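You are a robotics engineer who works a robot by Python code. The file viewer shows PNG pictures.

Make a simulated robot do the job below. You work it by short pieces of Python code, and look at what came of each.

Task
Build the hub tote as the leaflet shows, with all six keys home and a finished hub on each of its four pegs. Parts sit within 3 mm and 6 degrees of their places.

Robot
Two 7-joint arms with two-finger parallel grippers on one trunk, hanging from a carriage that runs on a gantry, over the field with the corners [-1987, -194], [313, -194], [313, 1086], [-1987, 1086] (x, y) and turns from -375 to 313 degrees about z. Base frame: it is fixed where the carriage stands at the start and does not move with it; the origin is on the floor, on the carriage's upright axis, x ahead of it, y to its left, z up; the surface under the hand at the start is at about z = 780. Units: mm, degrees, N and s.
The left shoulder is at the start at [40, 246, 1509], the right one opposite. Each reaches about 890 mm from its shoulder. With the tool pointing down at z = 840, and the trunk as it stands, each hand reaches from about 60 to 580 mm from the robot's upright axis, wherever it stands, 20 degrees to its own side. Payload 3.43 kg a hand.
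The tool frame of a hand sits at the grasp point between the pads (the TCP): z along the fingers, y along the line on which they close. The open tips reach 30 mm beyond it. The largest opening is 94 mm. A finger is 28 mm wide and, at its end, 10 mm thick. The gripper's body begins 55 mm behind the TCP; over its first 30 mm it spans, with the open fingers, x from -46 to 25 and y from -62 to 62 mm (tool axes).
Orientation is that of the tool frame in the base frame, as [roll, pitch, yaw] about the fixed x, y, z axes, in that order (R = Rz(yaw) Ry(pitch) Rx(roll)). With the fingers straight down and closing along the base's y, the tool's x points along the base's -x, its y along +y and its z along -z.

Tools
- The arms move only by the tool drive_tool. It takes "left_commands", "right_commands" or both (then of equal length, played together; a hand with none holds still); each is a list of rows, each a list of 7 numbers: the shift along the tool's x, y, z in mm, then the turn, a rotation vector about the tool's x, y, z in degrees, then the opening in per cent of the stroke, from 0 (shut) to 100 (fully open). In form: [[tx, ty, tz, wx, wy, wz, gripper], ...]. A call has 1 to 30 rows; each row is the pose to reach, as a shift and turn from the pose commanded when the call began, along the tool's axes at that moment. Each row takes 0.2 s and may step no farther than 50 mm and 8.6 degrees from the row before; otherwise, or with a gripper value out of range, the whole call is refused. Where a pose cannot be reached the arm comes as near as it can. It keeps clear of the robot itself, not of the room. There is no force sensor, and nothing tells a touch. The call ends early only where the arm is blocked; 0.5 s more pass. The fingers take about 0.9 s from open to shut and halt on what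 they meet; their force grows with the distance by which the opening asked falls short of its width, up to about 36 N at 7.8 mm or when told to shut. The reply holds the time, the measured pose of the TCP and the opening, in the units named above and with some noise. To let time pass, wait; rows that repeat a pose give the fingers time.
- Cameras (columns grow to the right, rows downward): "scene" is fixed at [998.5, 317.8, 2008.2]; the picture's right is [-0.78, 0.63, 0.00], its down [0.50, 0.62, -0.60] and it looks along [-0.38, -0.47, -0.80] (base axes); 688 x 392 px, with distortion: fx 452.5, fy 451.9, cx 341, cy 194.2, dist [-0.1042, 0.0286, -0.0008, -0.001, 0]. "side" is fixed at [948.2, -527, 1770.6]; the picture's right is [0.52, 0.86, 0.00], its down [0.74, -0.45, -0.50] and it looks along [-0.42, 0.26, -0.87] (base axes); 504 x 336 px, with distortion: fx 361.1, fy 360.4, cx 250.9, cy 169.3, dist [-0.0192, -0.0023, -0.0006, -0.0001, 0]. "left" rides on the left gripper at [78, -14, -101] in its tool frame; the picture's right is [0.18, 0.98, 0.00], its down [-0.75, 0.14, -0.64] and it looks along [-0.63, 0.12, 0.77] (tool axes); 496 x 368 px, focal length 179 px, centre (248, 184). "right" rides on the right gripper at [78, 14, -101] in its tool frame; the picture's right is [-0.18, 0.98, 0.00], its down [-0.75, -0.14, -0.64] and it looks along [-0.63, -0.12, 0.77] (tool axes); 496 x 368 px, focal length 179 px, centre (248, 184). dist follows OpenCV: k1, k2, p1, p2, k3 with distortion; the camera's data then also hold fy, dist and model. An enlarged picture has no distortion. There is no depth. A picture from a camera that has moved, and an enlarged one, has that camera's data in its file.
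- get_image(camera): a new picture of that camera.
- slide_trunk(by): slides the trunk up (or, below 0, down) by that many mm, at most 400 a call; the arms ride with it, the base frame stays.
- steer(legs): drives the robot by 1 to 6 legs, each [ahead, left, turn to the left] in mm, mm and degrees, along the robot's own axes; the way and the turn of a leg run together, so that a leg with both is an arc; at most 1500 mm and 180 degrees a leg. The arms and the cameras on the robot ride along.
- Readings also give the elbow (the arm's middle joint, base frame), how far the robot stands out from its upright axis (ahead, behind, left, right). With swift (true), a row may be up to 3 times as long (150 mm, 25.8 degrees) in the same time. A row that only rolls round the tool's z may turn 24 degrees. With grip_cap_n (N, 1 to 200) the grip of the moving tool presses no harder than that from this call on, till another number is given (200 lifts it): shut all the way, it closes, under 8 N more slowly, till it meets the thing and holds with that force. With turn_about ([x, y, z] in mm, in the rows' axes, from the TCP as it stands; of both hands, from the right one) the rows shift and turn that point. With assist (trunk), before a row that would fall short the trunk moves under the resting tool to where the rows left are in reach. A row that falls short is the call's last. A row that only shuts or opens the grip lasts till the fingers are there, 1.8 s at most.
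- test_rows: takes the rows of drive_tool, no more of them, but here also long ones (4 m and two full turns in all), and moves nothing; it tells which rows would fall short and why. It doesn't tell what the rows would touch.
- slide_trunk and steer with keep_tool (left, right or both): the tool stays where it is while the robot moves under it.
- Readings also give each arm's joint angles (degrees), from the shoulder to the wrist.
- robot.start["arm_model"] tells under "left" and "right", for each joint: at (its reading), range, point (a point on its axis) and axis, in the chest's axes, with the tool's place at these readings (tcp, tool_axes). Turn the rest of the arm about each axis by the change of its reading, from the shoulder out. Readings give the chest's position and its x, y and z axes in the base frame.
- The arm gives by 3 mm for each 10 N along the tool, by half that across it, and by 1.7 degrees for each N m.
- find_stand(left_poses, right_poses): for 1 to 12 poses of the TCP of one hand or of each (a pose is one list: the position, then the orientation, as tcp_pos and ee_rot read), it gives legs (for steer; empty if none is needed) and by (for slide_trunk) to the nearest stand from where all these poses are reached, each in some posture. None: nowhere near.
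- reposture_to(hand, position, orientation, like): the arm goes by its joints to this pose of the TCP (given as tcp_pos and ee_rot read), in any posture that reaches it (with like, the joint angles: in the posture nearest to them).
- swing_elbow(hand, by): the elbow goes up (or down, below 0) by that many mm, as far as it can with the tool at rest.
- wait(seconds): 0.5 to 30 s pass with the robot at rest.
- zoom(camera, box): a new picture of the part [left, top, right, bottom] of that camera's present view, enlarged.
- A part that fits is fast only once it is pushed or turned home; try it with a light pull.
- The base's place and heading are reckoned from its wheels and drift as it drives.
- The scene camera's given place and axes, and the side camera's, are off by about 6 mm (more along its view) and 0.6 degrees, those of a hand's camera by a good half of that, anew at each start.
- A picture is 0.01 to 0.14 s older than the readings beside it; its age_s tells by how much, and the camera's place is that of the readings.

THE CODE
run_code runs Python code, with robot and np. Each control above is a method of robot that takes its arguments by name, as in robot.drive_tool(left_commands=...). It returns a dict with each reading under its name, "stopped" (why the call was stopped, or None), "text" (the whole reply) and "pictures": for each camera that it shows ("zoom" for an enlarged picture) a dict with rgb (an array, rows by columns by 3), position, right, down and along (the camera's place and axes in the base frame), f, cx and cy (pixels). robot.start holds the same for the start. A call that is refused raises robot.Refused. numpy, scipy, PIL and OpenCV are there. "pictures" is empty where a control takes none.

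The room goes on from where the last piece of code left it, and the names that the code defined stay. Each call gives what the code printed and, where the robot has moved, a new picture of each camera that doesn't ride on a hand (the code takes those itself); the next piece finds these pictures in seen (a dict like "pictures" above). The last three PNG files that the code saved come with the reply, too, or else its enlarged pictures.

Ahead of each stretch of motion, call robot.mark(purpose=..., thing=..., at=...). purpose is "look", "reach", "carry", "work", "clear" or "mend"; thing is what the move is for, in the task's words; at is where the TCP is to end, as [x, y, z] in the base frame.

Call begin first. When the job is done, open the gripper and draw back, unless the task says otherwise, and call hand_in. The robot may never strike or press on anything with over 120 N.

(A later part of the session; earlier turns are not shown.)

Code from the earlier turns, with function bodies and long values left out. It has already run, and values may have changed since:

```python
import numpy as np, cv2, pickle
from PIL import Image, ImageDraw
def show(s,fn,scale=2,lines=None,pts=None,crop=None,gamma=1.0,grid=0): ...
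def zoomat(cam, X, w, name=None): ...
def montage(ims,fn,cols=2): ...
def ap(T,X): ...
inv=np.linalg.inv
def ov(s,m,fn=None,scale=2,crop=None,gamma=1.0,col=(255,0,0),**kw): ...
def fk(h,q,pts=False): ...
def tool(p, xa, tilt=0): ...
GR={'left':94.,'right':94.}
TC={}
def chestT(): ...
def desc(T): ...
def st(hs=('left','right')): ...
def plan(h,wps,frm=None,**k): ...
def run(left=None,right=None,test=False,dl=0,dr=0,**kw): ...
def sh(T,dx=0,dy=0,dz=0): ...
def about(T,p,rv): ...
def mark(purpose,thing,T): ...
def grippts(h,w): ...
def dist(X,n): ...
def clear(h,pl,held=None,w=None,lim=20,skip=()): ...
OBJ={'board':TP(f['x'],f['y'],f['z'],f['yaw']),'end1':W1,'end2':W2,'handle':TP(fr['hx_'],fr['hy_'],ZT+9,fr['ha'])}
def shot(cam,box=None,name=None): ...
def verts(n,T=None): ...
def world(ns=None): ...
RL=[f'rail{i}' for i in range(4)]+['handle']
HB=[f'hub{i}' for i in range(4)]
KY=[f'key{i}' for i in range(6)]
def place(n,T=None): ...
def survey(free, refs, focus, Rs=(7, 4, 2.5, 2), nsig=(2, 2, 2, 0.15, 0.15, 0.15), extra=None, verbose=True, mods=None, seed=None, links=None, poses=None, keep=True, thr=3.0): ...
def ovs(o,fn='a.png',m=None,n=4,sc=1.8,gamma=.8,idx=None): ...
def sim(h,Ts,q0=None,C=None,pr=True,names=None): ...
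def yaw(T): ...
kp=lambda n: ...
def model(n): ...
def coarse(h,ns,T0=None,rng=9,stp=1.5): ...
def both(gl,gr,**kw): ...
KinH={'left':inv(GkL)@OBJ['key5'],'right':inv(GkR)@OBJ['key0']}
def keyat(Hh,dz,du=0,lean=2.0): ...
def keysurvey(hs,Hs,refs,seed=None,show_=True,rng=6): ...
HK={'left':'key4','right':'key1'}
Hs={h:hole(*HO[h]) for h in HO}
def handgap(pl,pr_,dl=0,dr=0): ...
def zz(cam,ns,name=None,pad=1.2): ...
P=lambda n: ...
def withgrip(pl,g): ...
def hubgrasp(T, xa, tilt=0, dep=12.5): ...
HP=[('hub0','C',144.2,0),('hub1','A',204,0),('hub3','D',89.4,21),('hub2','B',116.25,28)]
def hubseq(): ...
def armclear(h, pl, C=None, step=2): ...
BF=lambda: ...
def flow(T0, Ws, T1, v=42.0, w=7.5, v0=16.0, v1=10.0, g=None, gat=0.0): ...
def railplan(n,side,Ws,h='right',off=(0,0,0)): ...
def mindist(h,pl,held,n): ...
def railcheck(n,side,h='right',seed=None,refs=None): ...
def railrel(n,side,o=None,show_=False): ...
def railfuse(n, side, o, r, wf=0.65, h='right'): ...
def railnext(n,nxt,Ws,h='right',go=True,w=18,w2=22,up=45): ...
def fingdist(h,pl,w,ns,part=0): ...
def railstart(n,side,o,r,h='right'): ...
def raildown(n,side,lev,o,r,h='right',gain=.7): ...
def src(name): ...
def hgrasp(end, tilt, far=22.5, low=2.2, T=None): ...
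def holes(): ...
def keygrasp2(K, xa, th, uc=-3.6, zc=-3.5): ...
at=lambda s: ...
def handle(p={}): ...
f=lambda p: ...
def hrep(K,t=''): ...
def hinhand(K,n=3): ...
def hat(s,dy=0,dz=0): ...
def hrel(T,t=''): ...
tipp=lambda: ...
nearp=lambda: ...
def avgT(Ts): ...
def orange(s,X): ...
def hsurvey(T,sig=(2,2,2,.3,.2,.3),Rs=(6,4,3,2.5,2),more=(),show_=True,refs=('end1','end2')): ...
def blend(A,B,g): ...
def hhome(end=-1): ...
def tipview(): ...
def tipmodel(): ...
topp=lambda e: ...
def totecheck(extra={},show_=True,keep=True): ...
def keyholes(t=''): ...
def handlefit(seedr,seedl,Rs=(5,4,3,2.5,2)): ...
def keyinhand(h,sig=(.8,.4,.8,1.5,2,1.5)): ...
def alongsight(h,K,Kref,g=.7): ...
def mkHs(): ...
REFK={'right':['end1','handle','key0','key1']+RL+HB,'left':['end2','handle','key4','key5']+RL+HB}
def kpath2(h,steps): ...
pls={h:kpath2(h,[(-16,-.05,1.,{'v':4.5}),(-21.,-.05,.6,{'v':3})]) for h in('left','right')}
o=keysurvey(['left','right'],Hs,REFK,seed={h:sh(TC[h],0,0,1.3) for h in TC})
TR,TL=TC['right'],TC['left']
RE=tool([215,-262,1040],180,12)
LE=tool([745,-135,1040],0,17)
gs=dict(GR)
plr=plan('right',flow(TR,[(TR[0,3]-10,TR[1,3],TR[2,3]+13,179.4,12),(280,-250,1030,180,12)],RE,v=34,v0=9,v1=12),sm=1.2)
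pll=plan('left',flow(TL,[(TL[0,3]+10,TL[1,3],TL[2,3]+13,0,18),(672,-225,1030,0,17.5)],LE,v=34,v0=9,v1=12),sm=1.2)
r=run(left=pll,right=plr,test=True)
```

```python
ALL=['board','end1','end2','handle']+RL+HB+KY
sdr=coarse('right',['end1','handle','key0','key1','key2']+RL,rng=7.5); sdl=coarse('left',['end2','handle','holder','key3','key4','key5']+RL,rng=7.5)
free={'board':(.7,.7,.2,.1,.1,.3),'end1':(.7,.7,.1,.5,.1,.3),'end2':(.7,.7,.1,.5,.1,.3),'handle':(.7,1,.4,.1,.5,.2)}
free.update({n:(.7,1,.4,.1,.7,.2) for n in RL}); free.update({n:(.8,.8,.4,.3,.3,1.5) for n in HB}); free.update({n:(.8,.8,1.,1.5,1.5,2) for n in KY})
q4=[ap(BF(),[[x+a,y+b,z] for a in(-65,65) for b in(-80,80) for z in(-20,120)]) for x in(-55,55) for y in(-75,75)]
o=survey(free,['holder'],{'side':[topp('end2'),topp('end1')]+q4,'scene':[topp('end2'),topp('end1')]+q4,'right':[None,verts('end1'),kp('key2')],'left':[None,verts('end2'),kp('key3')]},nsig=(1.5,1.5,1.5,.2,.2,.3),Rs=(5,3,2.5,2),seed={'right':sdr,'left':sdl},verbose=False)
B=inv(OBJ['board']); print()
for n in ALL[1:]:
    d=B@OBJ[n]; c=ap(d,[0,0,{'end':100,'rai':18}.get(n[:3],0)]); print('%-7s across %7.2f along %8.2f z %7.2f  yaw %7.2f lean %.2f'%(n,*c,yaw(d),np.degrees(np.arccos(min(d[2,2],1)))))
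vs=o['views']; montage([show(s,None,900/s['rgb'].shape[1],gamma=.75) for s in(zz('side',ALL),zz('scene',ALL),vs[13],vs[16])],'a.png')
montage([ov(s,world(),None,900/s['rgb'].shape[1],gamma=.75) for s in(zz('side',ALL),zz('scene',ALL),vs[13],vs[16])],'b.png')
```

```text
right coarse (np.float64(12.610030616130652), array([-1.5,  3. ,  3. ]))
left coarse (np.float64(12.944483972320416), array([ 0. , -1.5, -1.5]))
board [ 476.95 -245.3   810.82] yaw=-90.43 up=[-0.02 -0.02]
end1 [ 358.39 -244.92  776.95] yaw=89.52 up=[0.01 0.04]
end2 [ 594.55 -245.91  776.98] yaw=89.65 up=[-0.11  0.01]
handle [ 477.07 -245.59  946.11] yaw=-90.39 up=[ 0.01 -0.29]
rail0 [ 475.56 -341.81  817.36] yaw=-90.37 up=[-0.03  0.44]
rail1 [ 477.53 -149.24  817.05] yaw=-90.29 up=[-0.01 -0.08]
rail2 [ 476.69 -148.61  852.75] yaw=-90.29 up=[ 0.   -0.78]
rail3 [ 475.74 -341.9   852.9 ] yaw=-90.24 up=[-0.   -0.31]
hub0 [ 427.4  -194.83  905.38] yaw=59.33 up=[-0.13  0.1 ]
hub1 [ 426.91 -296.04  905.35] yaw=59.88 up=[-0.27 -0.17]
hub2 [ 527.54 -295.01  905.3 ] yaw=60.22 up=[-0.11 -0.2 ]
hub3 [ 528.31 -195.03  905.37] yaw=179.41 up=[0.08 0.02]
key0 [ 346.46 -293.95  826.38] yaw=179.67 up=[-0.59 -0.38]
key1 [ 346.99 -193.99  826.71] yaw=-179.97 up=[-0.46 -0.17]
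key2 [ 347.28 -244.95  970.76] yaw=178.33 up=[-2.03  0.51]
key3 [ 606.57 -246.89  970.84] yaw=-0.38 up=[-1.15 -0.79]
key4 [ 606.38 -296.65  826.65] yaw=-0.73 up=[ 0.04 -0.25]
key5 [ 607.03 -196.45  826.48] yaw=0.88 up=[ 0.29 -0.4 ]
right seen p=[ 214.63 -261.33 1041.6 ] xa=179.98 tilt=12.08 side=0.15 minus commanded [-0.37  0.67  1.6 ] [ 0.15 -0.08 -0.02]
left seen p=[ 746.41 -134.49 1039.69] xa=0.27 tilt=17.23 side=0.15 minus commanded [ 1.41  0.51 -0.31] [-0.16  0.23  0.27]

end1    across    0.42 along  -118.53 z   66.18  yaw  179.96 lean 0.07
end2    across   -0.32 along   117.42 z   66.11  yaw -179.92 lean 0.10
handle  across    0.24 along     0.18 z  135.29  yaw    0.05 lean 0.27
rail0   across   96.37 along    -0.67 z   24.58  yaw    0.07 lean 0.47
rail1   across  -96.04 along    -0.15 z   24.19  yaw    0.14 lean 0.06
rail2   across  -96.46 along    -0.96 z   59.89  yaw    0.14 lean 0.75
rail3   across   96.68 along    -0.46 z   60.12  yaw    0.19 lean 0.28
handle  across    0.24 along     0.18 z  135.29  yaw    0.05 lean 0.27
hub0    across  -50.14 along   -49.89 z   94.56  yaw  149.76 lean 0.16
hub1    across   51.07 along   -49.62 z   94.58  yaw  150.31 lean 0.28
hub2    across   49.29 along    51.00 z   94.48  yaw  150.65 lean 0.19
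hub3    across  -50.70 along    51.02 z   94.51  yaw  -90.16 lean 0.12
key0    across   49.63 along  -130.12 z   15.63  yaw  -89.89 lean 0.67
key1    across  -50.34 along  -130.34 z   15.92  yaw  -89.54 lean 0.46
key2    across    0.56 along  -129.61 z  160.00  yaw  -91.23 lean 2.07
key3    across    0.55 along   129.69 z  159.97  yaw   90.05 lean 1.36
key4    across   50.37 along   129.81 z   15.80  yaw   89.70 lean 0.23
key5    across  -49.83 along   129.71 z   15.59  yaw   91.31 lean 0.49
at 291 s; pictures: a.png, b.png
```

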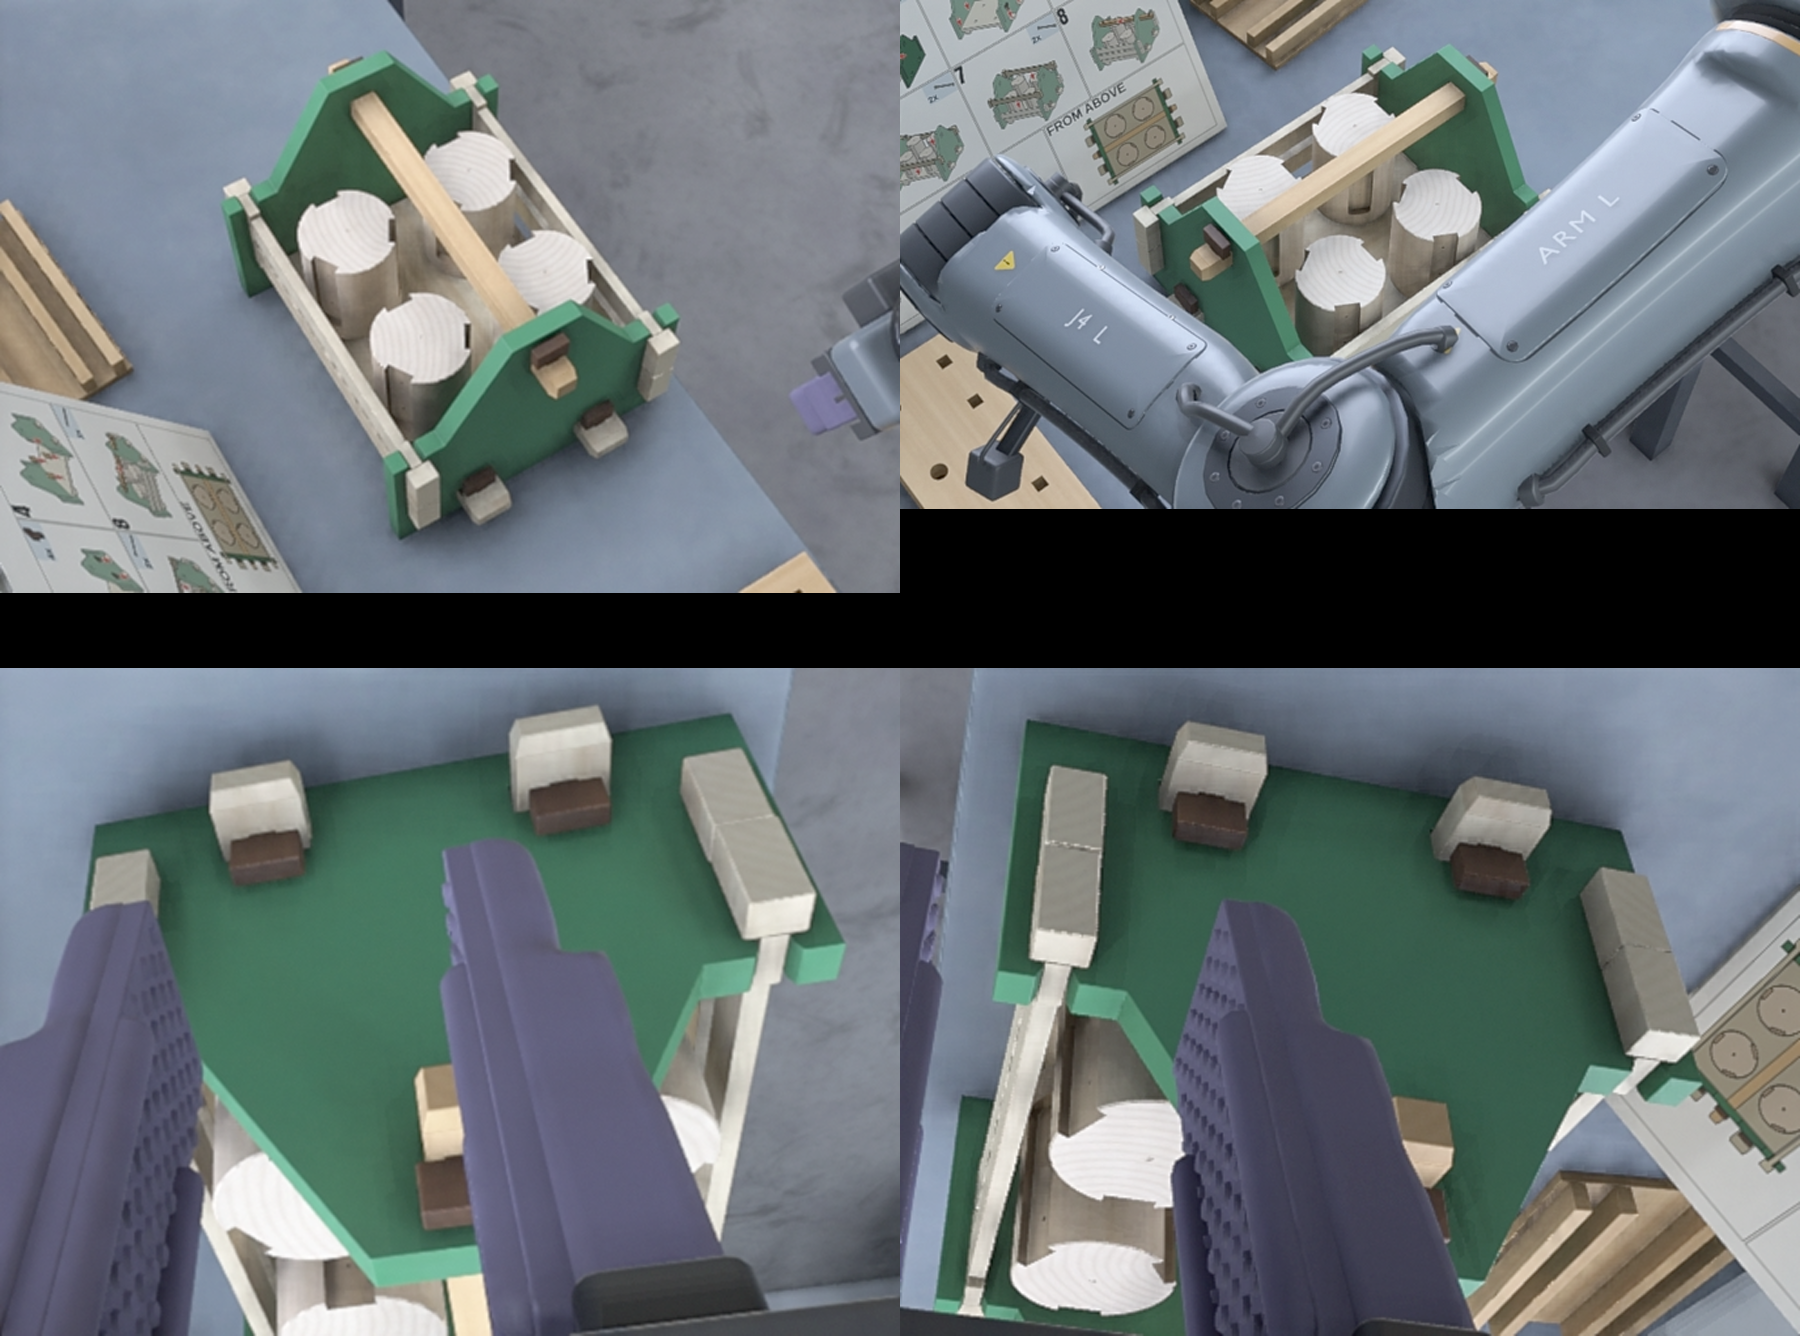

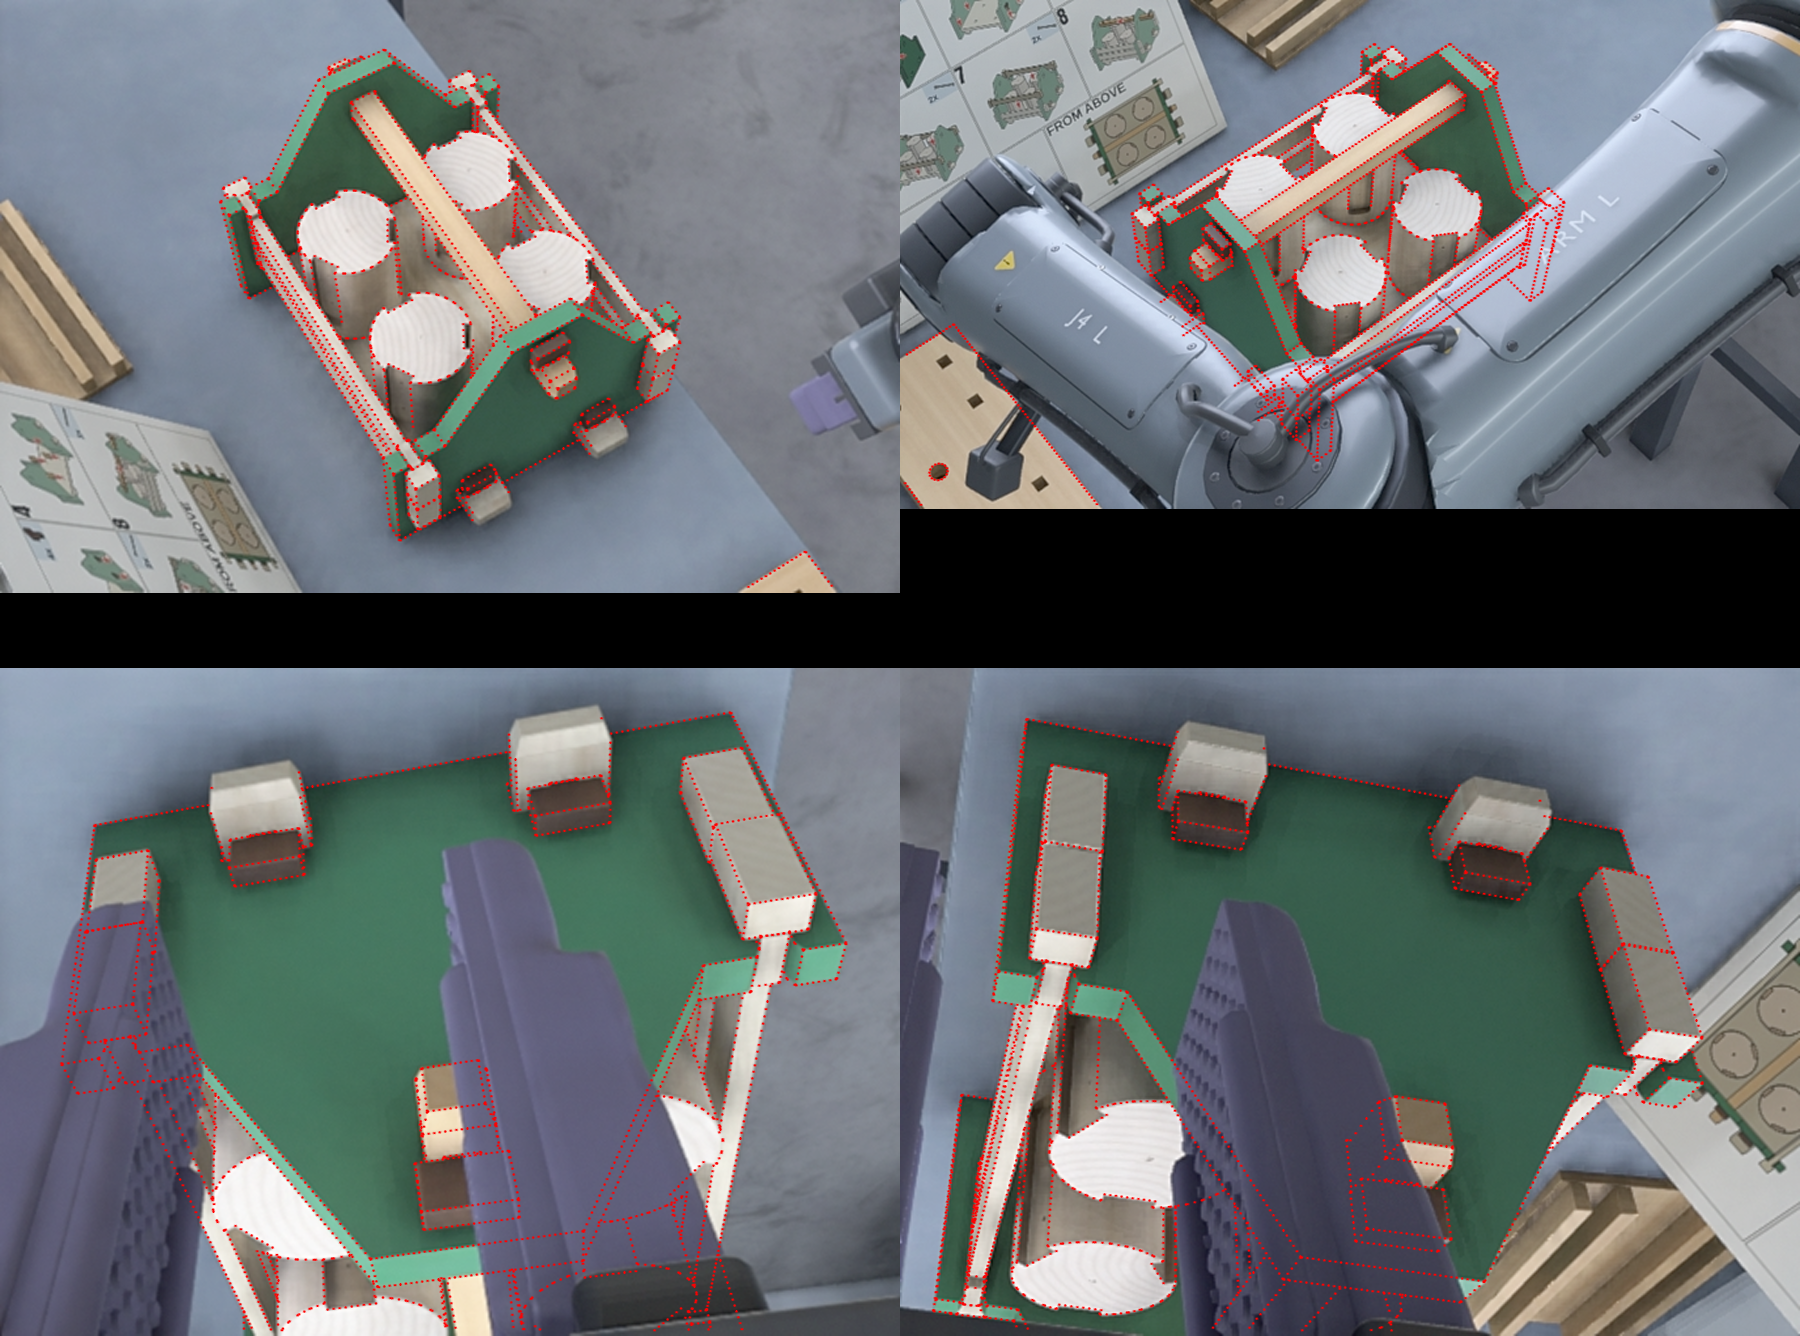

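```python
s=shot('left'); Image.fromarray(show(s,None,1.6)).save('c.png')
z1=zoomat('scene',[505,-462,815],115); z2=zoomat('side',[505,-462,815],84); z3=zoomat('left',[520,-462,815],110)
# plan view of the built tote from the measured poses
im=np.full((560,760,3),255,np.uint8); Bf=inv(BF())
for n in ALL:
    Eg=model(n).tf(Bf@OBJ[n]).segs(np.array([0,0,1e5]))
    for a,b in Eg: cv2.line(im,(int(380+a[1]*2.3),int(280+a[0]*2.3)),(int(380+b[1]*2.3),int(280+b[0]*2.3)),(0,0,0),1,cv2.LINE_AA)
montage([show(z1,None,1.3),show(z2,None,1.75),show(z3,None,1.75),im],'a.png')
```

```text
at 291 s; pictures: c.png, a.png
```

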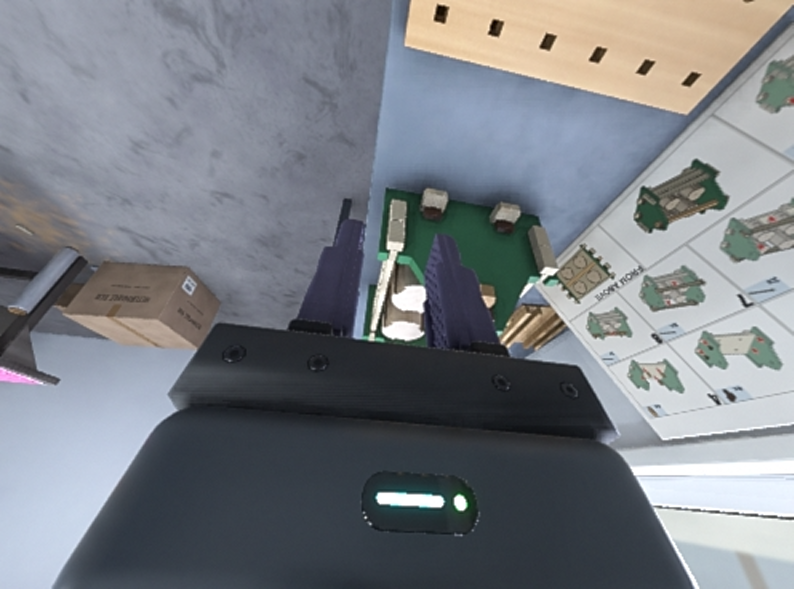

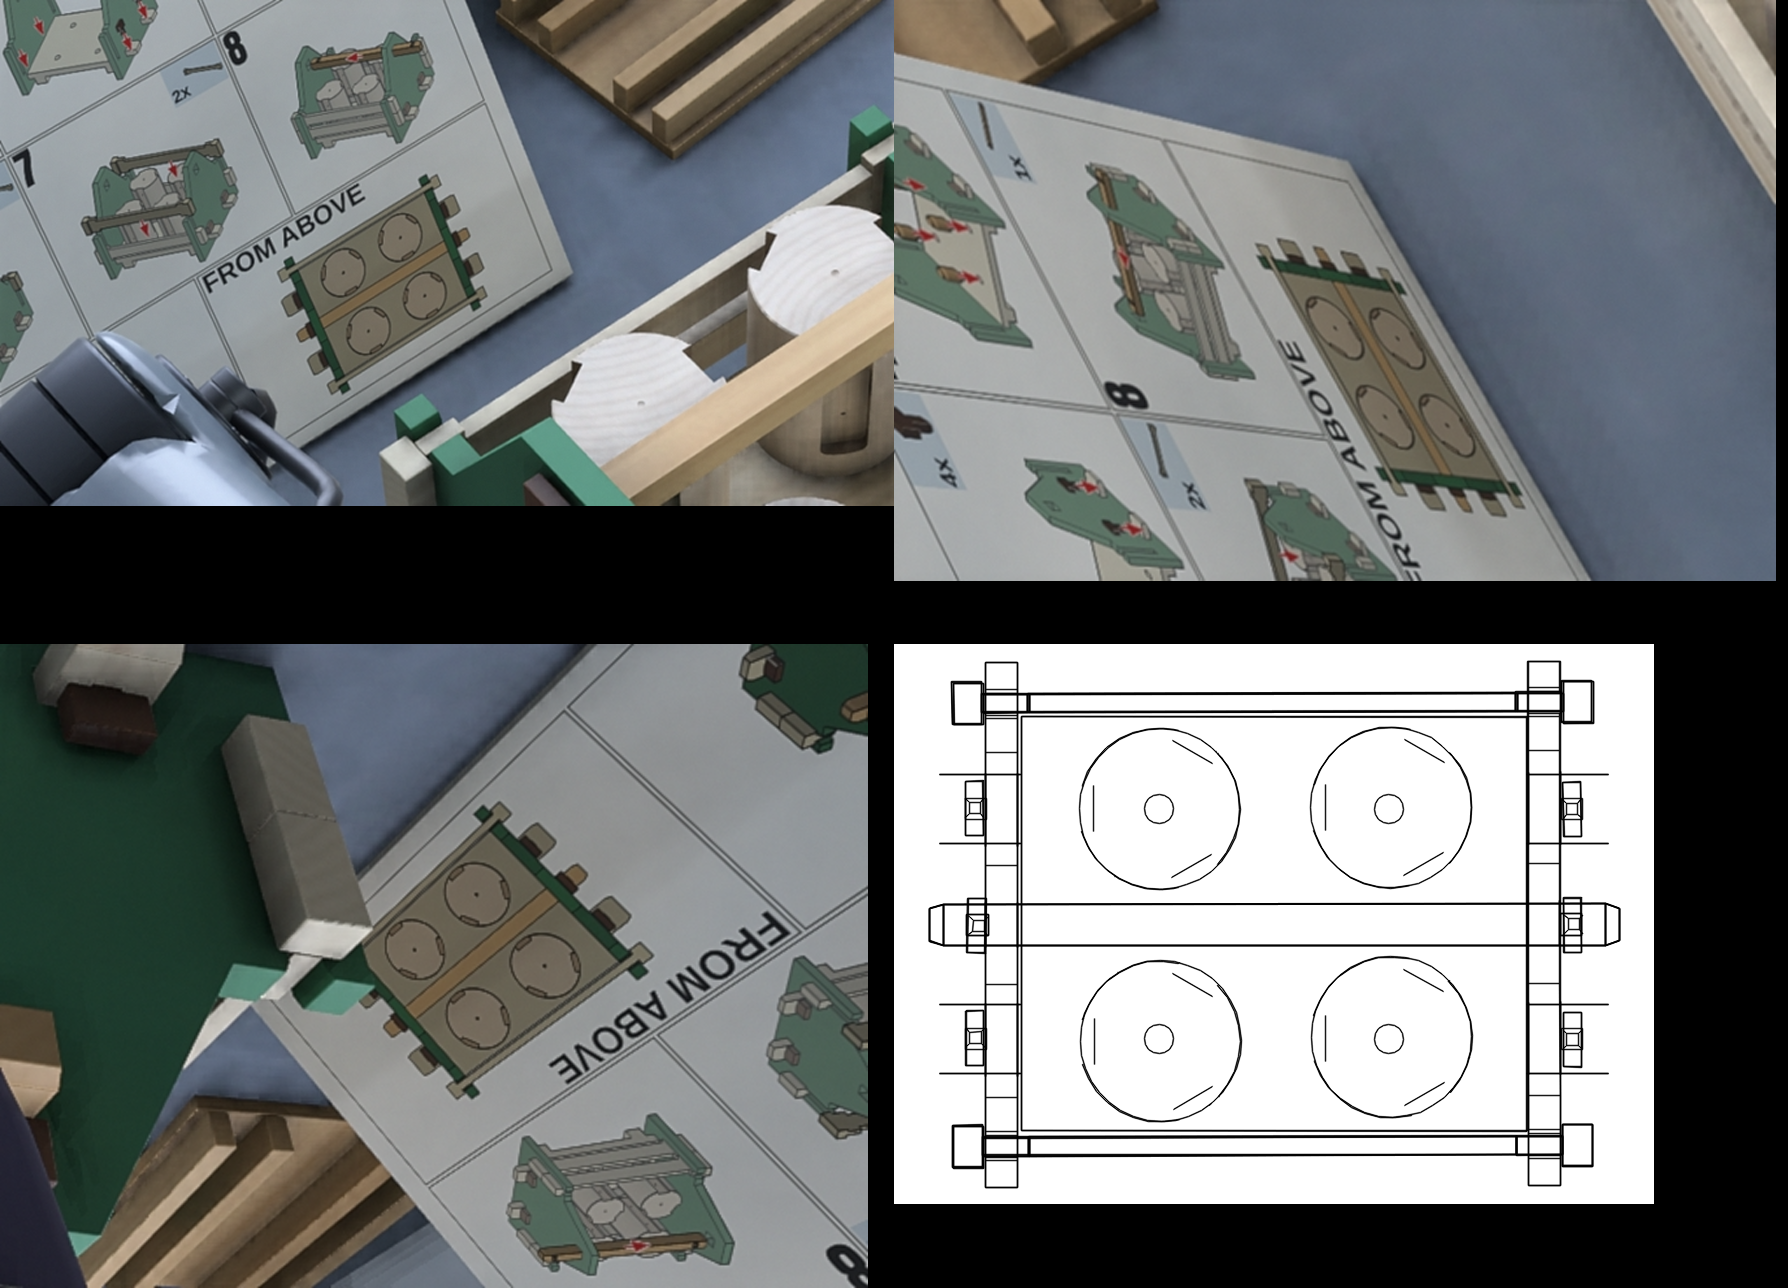

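```python
A=show(z3,None,1.75,gamma=.7)
src_=np.float32([[545,322],[478,374],[477,251],[415,306]]); dst=np.float32([[265,165],[495,165],[265,395],[495,395]])
Wp=cv2.warpPerspective(A,cv2.getPerspectiveTransform(src_,dst),(760,560),flags=cv2.INTER_CUBIC)
montage([Wp,im],'a.png')
```

```text
at 291 s; pictures: a.png
```

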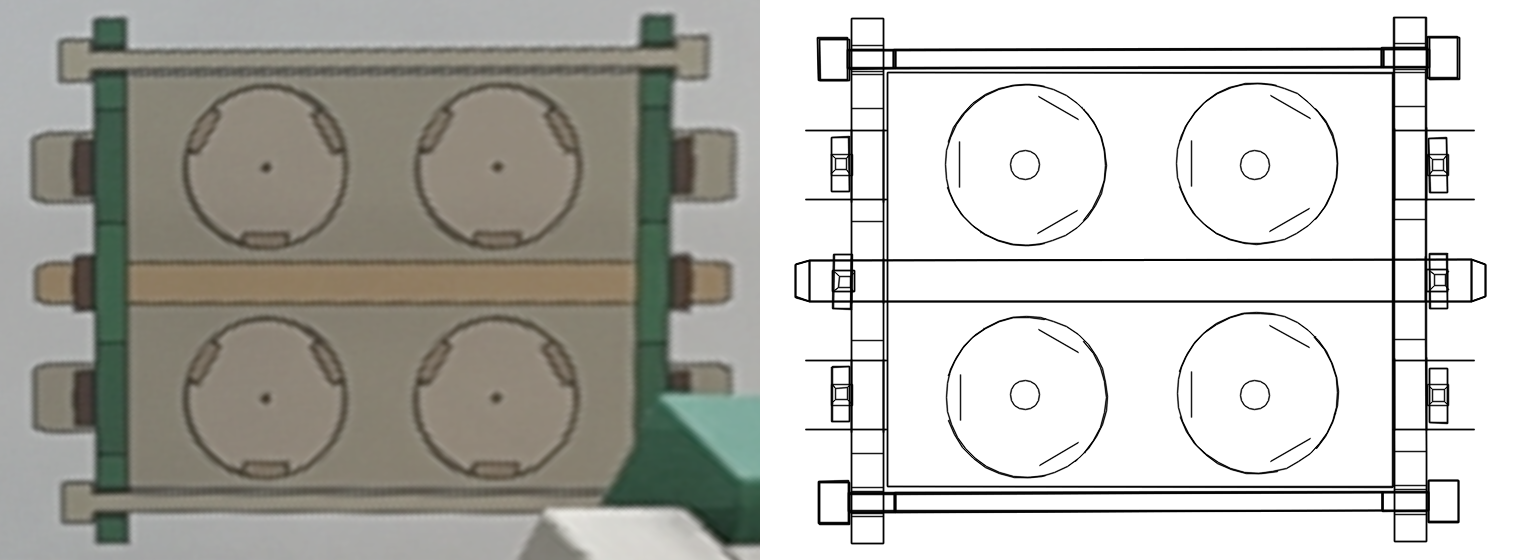

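```python
print(HP)
ims=[show(shot('scene',b),None,1.3,gamma=.75) for b in([160,160,275,226],[215,135,330,201])]
ims+=[show(shot('left',b),None,1.75,gamma=.7) for b in([385,85,468,147],[395,150,478,212])]
montage(ims,'a.png')
```

```text
[('hub0', 'C', 144.2, 0), ('hub1', 'A', 204, 0), ('hub3', 'D', 89.4, 21), ('hub2', 'B', 116.25, 28)]
at 291 s; pictures: a.png
```

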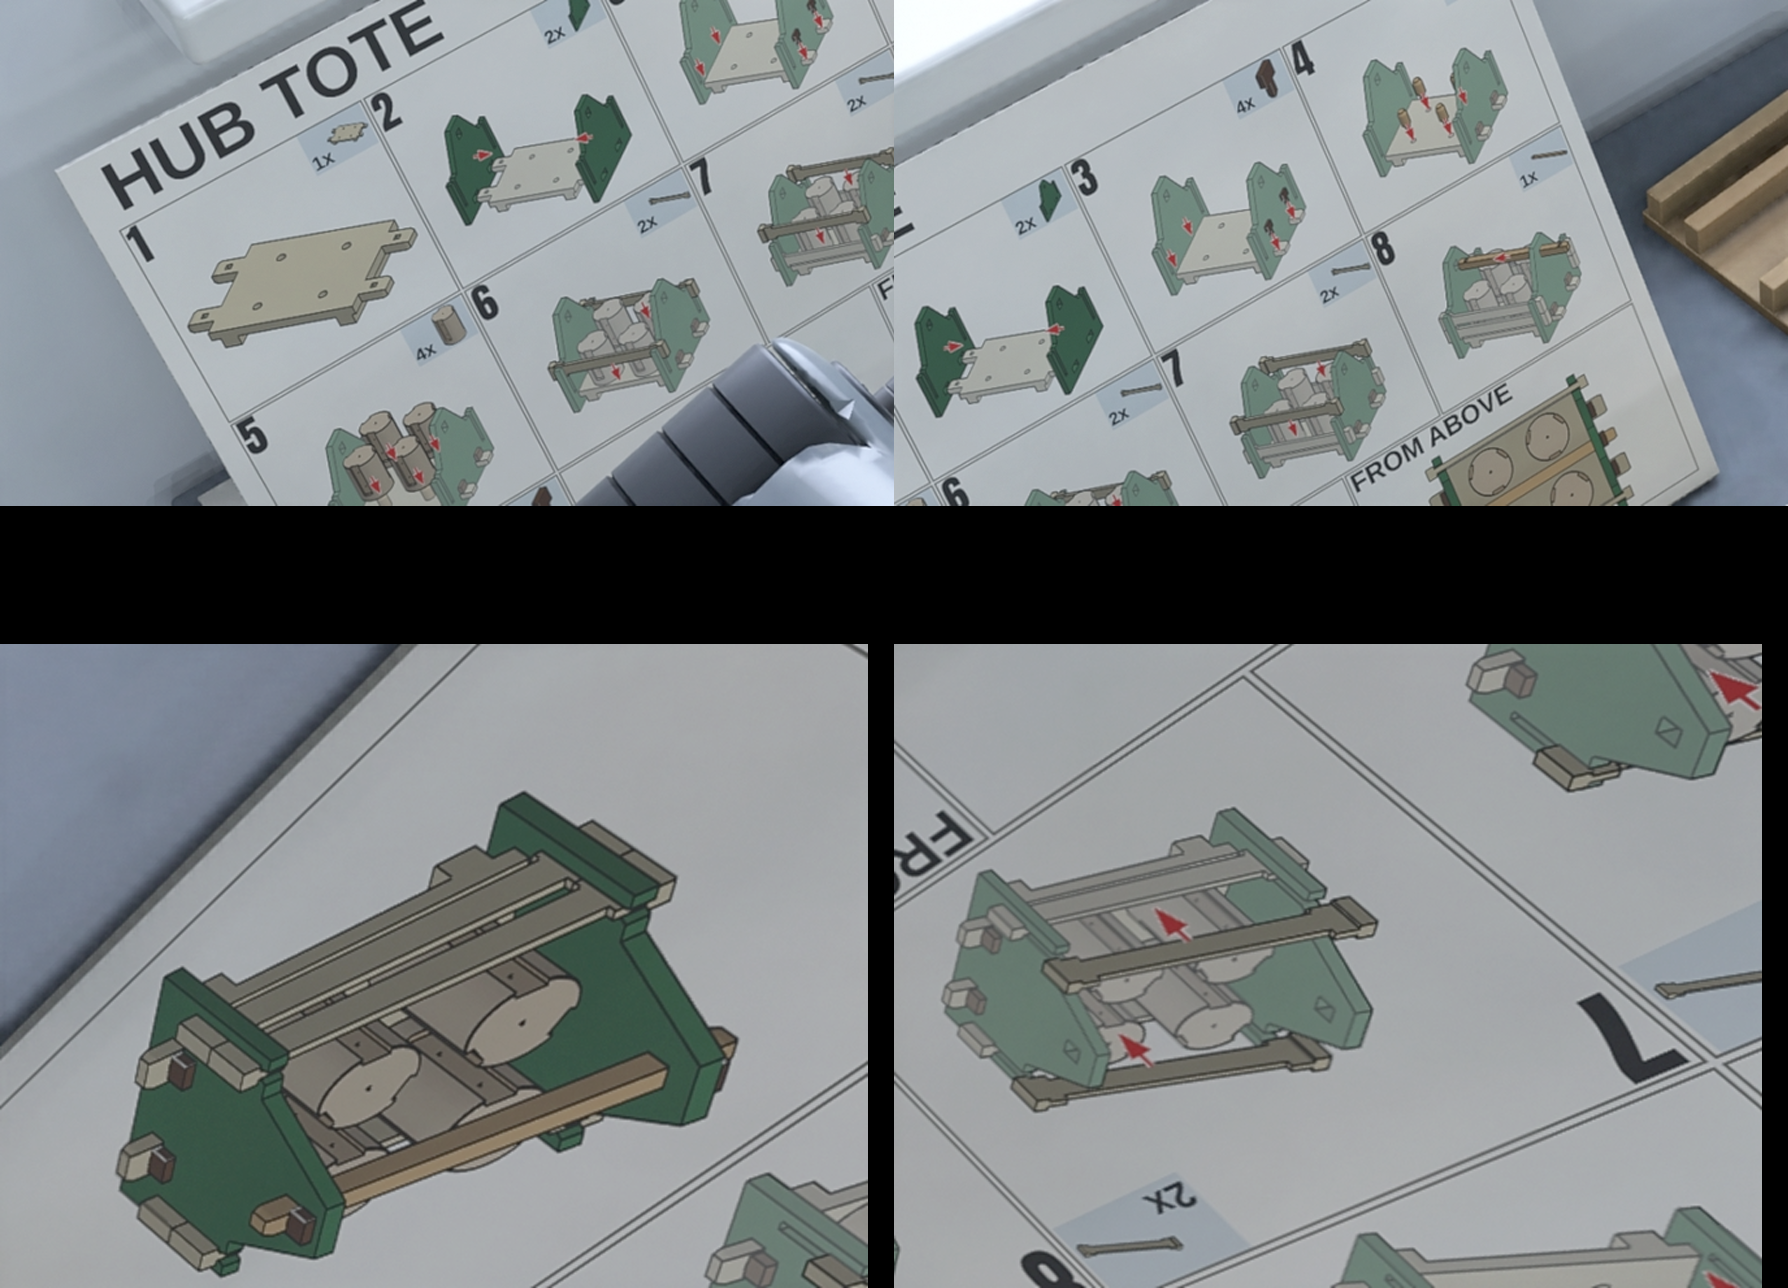

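```python
for n in ALL: place(n,OBJ[n])
TC['right']=o['right']; TC['left']=o['left']
BY=yaw(OBJ['board'])+90
def need(n): return (BY+90-yaw(OBJ[n])+60)%120-60
HT_={'hub1':(-13,10),'hub2':(-17,10),'hub3':(-13,-10),'hub0':(-17,-10)}
def hg(n): return hubgrasp(OBJ[n],270+BY+HT_[n][0],HT_[n][1],dep=.5)
def hturn(G,n,a): return about(G,P(n),[0,0,a])
Ts=[tool([330,-300,1030],225,10)]; nm=['via']
for n in HT_:
    G=hg(n); G1=hturn(G,n,need(n)); print(n,'need %.1f'%need(n),desc(G))
    for t,w,seq in(('in',80,[sh(G,0,0,25),sh(G,0,0,12),G]),('turn',70,[hturn(G,n,a) for a in(10,20,30)]),('out',78,[G1,sh(G1,0,0,12),sh(G1,0,0,25)])):
        print('  ',t,end=' '); clear('right',(seq[0],[(x,w) for x in seq]),lim=16,skip=(n,))
    Ts+=[sh(G,0,0,25),G,G1,sh(G1,0,0,25 if n!='hub2' else 85)]; nm+=[n+' pre',n,'turned','up']
sim('right',Ts,names=nm);
```

```text
hub1 need 29.7 p=[ 426.21 -298.99  922.09] xa=-103.43 tilt=10.00 side=-0.00
   in right 3 rows; near: {'finger-end1': (5.9, 2), 'finger-hub2': (13.7, 2), 'body-end1': (8.2, 2)}
   turn right 3 rows; near: {'finger-end1': (12.6, 2), 'body-end1': (12.2, 0), 'finger-hub2': (15.6, 2)}
   out right 3 rows; near: {'finger-end1': (8.8, 2), 'finger-hub2': (11.9, 0), 'finger-rail3': (15.4, 0), 'finger-handle': (14.2, 2)}
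hub2 need 29.4 p=[ 526.63 -297.91  922.03] xa=-107.43 tilt=10.00 side=-0.00
   in right 3 rows; near: {'finger-end2': (5.3, 1), 'finger-handle': (12.4, 0), 'finger-hub1': (11.0, 2)}
   turn right 3 rows; near: {'finger-end2': (8.2, 2), 'body-end2': (9.6, 1)}
   out right 3 rows; near: {'finger-end2': (4.6, 0), 'finger-hub1': (13.7, 0), 'body-end2': (6.4, 0), 'finger-handle': (15.8, 2)}
hub3 need 30.2 p=[ 529.02 -192.07  922.1 ] xa=-103.43 tilt=-10.00 side=0.00
   in right 3 rows; near: {'finger-end2': (3.4, 2), 'finger-hub0': (13.5, 2), 'body-end2': (5.5, 2)}
   turn right 3 rows; near: {'finger-end2': (9.9, 2), 'body-end2': (9.9, 0), 'finger-hub0': (15.9, 2)}
   out right 3 rows; near: {'finger-end2': (6.1, 0), 'finger-hub0': (12.0, 0), 'finger-rail2': (14.9, 0), 'finger-handle': (13.8, 2)}
hub0 need 30.2 p=[ 428.31 -191.93  922.11] xa=-107.43 tilt=-10.00 side=0.00
   in right 3 rows; near: {'finger-end1': (7.5, 1), 'finger-handle': (13.3, 0), 'finger-hub3': (11.1, 2), 'finger-rail2': (14.8, 2)}
   turn right 3 rows; near: {'finger-end1': (10.2, 2), 'body-end1': (11.6, 2)}
   out right 3 rows; near: {'finger-end1': (6.5, 0), 'finger-hub3': (14.2, 0), 'body-end1': (8.8, 0)}
   via [  53   57 -108  131  -47  -43   60] minqual 3 self 139 elbow [ 121 -555 1388] 
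   hub1 pre [  55   36 -110  104  -48  -28   31] minqual 16 self 168 elbow [ 238 -530 1346] 
   hub1 [  53   34 -111  100  -45  -28   28] minqual 36 self 164 elbow [ 241 -522 1334] 
   turned [  58   29 -117   97  -49  -22    6] minqual 30 self 156 elbow [ 279 -518 1347] 
   up [  60   30 -116  101  -52  -23    9] minqual 30 self 159 elbow [ 277 -527 1360] 
   hub2 pre [  57   23 -105   89  -53  -22   36] minqual 30 self 143 elbow [ 310 -499 1339] 
   hub2 [  55   21 -106   84  -50  -21   33] minqual 32 self 139 elbow [ 312 -489 1328] 
   turned [  60   16 -113   80  -52  -13   10] minqual 31 self 131 elbow [ 346 -481 1346] 
   up [  67   21 -109   95  -61  -14   19] minqual 22 self 144 elbow [ 340 -511 1389] 
   hub3 pre [  55   -4 -112   80  -75  -36   62] minqual 9 self 86 elbow [ 413 -380 1321] 
   hub3 [  53   -5 -114   75  -70  -36   58] minqual 11 self 83 elbow [ 409 -372 1312] 
   turned [  58   -6 -123   81  -63  -35   34] minqual 14 self 85 elbow [ 422 -381 1332] 
   up [  60   -5 -121   86  -67  -36   37] minqual 17 self 88 elbow [ 425 -389 1343] 
   hub0 pre [  52    4 -117   97  -77  -43   78] minqual 6 self 102 elbow [ 375 -413 1305] 
   hub0 [  51    4 -119   92  -72  -44   73] minqual 9 self 101 elbow [ 370 -407 1296] 
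   turned [  56    2 -127   96  -65  -45   47] minqual 12 self 99 elbow [ 389 -410 1316] 
   up [  57    2 -125  101  -70  -45   52] minqual 14 self 101 elbow [ 393 -415 1325]
at 291 s; pictures: none, as the robot has not moved
```

```python
WO=78.
def hg(n): return hubgrasp(OBJ[n],270+BY+HT_[n][0],HT_[n][1],dep=-.5)
def inward(n): return np.array([np.sign(477-P(n)[0]),np.sign(P(n)[1]+245),0.])
def hpre(n,a=7,b=5,up=30): v=inward(n); return sh(hg(n),a*v[0],b*v[1],up)
n='hub1'; Gp=hpre(n,8,6,32); T0=TC['right']
pl=plan('right',flow(T0,[(300,-290,1040,208,11),(385,-312,1030,240,10),(430,-312,992,255,10)],Gp,v=40,v0=14,v1=9,g=WO,gat=.15),sm=1.2)
clear('right',pl,lim=25); armclear('right',pl); print(min(handgap((TC['left'],[(TC['left'],36)]),pl)))
print([round(float(dist(ap(T,grippts('right',g)[0]),'end1'))) for T,g in pl[1]])
r=run(right=pl,test=True)
```

```text
right 15 rows; near: {'finger-end1': (10.5, 10), 'finger-key2': (22.2, 10), 'finger-handle': (22.2, 14), 'finger-hub1': (17.8, 14), 'finger-hub2': (18.9, 14), 'body-end1': (24.2, 14)}
forearm surface to {} end q [  60.   34. -115.  105.  -47.  -26.   35.]
276
[99, 99, 99, 56, 58, 35, 31, 27, 24, 17, 13, 17, 18, 16, 16]
test 15 rows: every row is in reach
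at 291 s; pictures: scene, side
```

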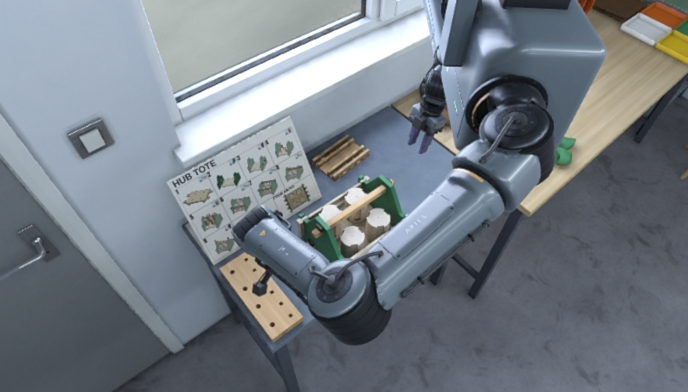

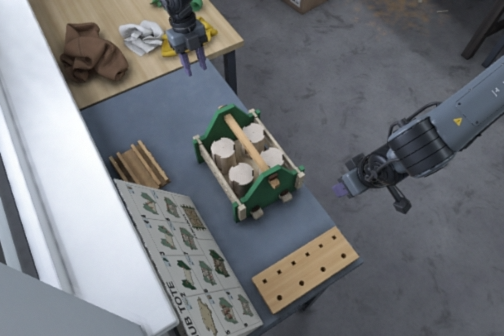

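```python
pl=plan('right',flow(T0,[(305,-278,1040,206,9),(395,-304,1038,238,9),(436,-314,1003,254,10)],Gp,v=40,v0=14,v1=9,g=WO,gat=.15),sm=1.2)
ds=[round(float(dist(ap(T,grippts('right',g)[0]),'end1'))) for T,g in pl[1]]; print(ds); clear('right',pl,lim=22); assert min(ds)>=14
q,_,lg=sim('right',[t for t,g in pl[1]],pr=False); print('elbow y',[int(ap(chestT(),fk('right',l[1],True)[1][3])[1]) for l in lg])
r=run(right=pl,test=True); assert 'every row' in r['text']
mark('mend','hub: turn its notch to the front rail as the leaflet shows',Gp); run(right=pl); st(['right'])
def hubsurv(n,seed=None,rng=6):
    refs=[m for m in ['end1','end2','handle','board']+RL+HB if m!=n]; sd=coarse('right',refs,rng=rng) if seed is None else seed
    o=survey({n:(.7,.7,.2,.3,.3,3)},refs,{'right':[None,verts(n)],'side':[verts(n)]},nsig=(1.5,1.5,1.5,.2,.2,.3),Rs=(5,4,3,2.5,2),seed={'right':sd},verbose=False)
    c=ap(o['right'],[0,0,17.5]); print(n,'pad middle minus top centre',c-P(n),'still to turn %.1f'%need(n),'in board',ap(inv(OBJ['board']),ap(OBJ[n],[0,0,-46])))
    ovs(o); return o
o=hubsurv(n)
```

```text
[99, 99, 99, 48, 38, 34, 31, 30, 28, 22, 23, 21, 18, 17, 16]
right 15 rows; near: {'finger-end1': (15.7, 14), 'finger-hub1': (17.8, 14), 'finger-hub2': (18.9, 14)}
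elbow y [-516, -526, -537, -543, -548, -551, -553, -554, -554, -551, -546, -539, -534, -531, -530]
test 15 rows: every row is in reach
right p=[ 432.45 -307.1   958.8 ] xa=-103.70 tilt=9.70 side=-0.00 w 77.5 q [56.0, 36.0, -109.2, 104.8, -50.0, -27.8, 32.4]
t 294.4 chest [304.6, -35.3, 1524.5] base [304.0, -34.8, -40.4]
right coarse (np.float64(12.32236083414272), array([-1.5, -1.5, -1.5]))
hub1 [ 427.12 -295.87  905.33] yaw=59.83 up=[-0.03 -0.09]
right seen p=[ 433.36 -306.05  954.48] xa=-103.66 tilt=9.57 side=0.07 minus commanded [-0.84 -1.05 -0.61] [-0.4   0.17 -0.23]
hub1 pad middle minus top centre [ 6.91 -7.35 31.89] still to turn 29.7 in board [ 50.85 -49.41  48.55]
at 294 s; pictures: scene, side, a.png
```

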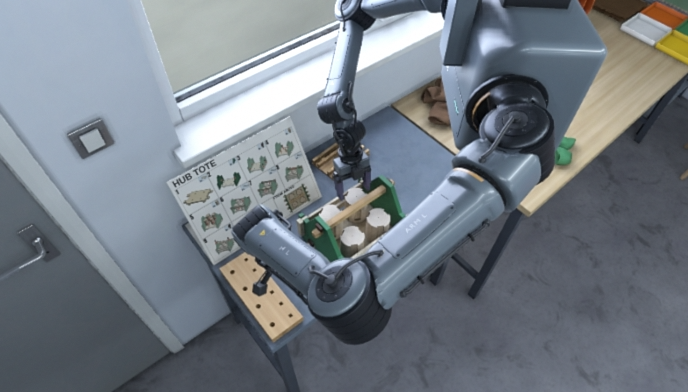

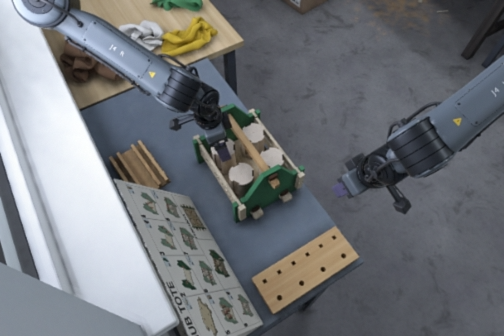

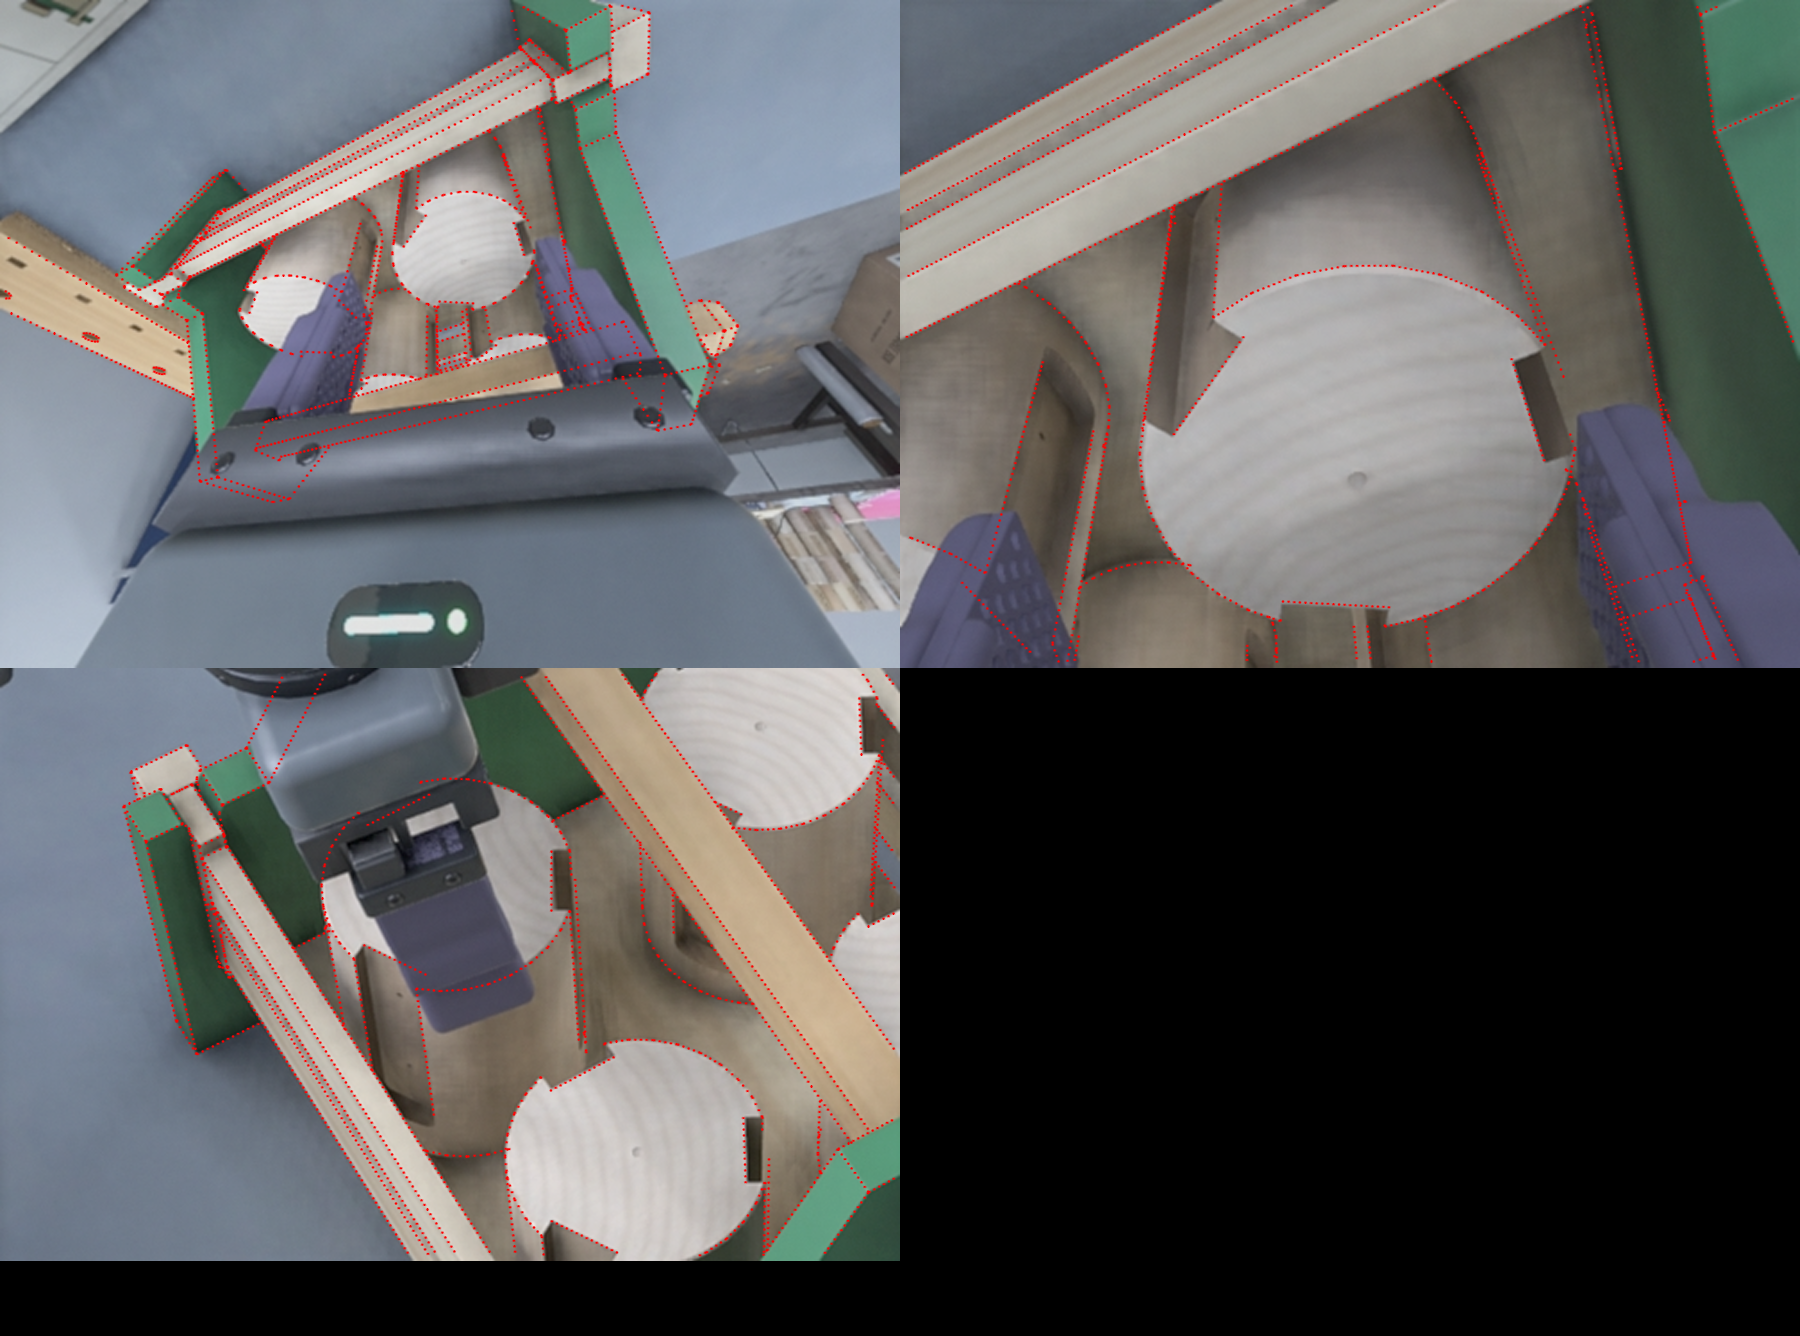

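```python
def hubgrip(n,o):
    TC['right']=o['right']; G=sh(hg(n),.5*inward(n)[0],0,0); d=TC['right'][:3,3]-G[:3,3]
    pl=withgrip(plan('right',[(sh(G,.12*d[0],.2*d[1],17),{'v':9}),(G,{'v':9})],sm=1.2),62); clear('right',(pl[0],pl[1][:-1]),lim=10)
    mark('mend','hub: turn its notch to the front rail as the leaflet shows',G); run(right=pl); st(['right'])
    return hubsurv(n,seed=G)
o=hubgrip(n,o)
```

```text
right 5 rows; near: {'finger-hub1': (3.3, 2), 'finger-end1': (7.6, 4), 'body-end1': (9.7, 4)}
right p=[ 426.05 -297.8   925.6 ] xa=-103.02 tilt=10.30 side=-0.10 w 69.2 q [53.4, 34.4, -111.6, 100.4, -44.5, -27.6, 28.2]
t 296.4 chest [304.5, -35.3, 1524.4] base [304.0, -34.8, -40.4]
hub1 [ 427.18 -295.89  905.42] yaw=59.79 up=[-0.07 -0.05]
right seen p=[ 426.77 -298.02  922.93] xa=-103.13 tilt=10.09 side=-0.12 minus commanded [-0.14  0.8  -0.13] [ 0.06 -0.14  0.3 ]
hub1 pad middle minus top centre [0.32 0.85 0.28] still to turn 29.8 in board [ 50.91 -49.31  48.64]
at 296 s; pictures: scene, side, a.png
```

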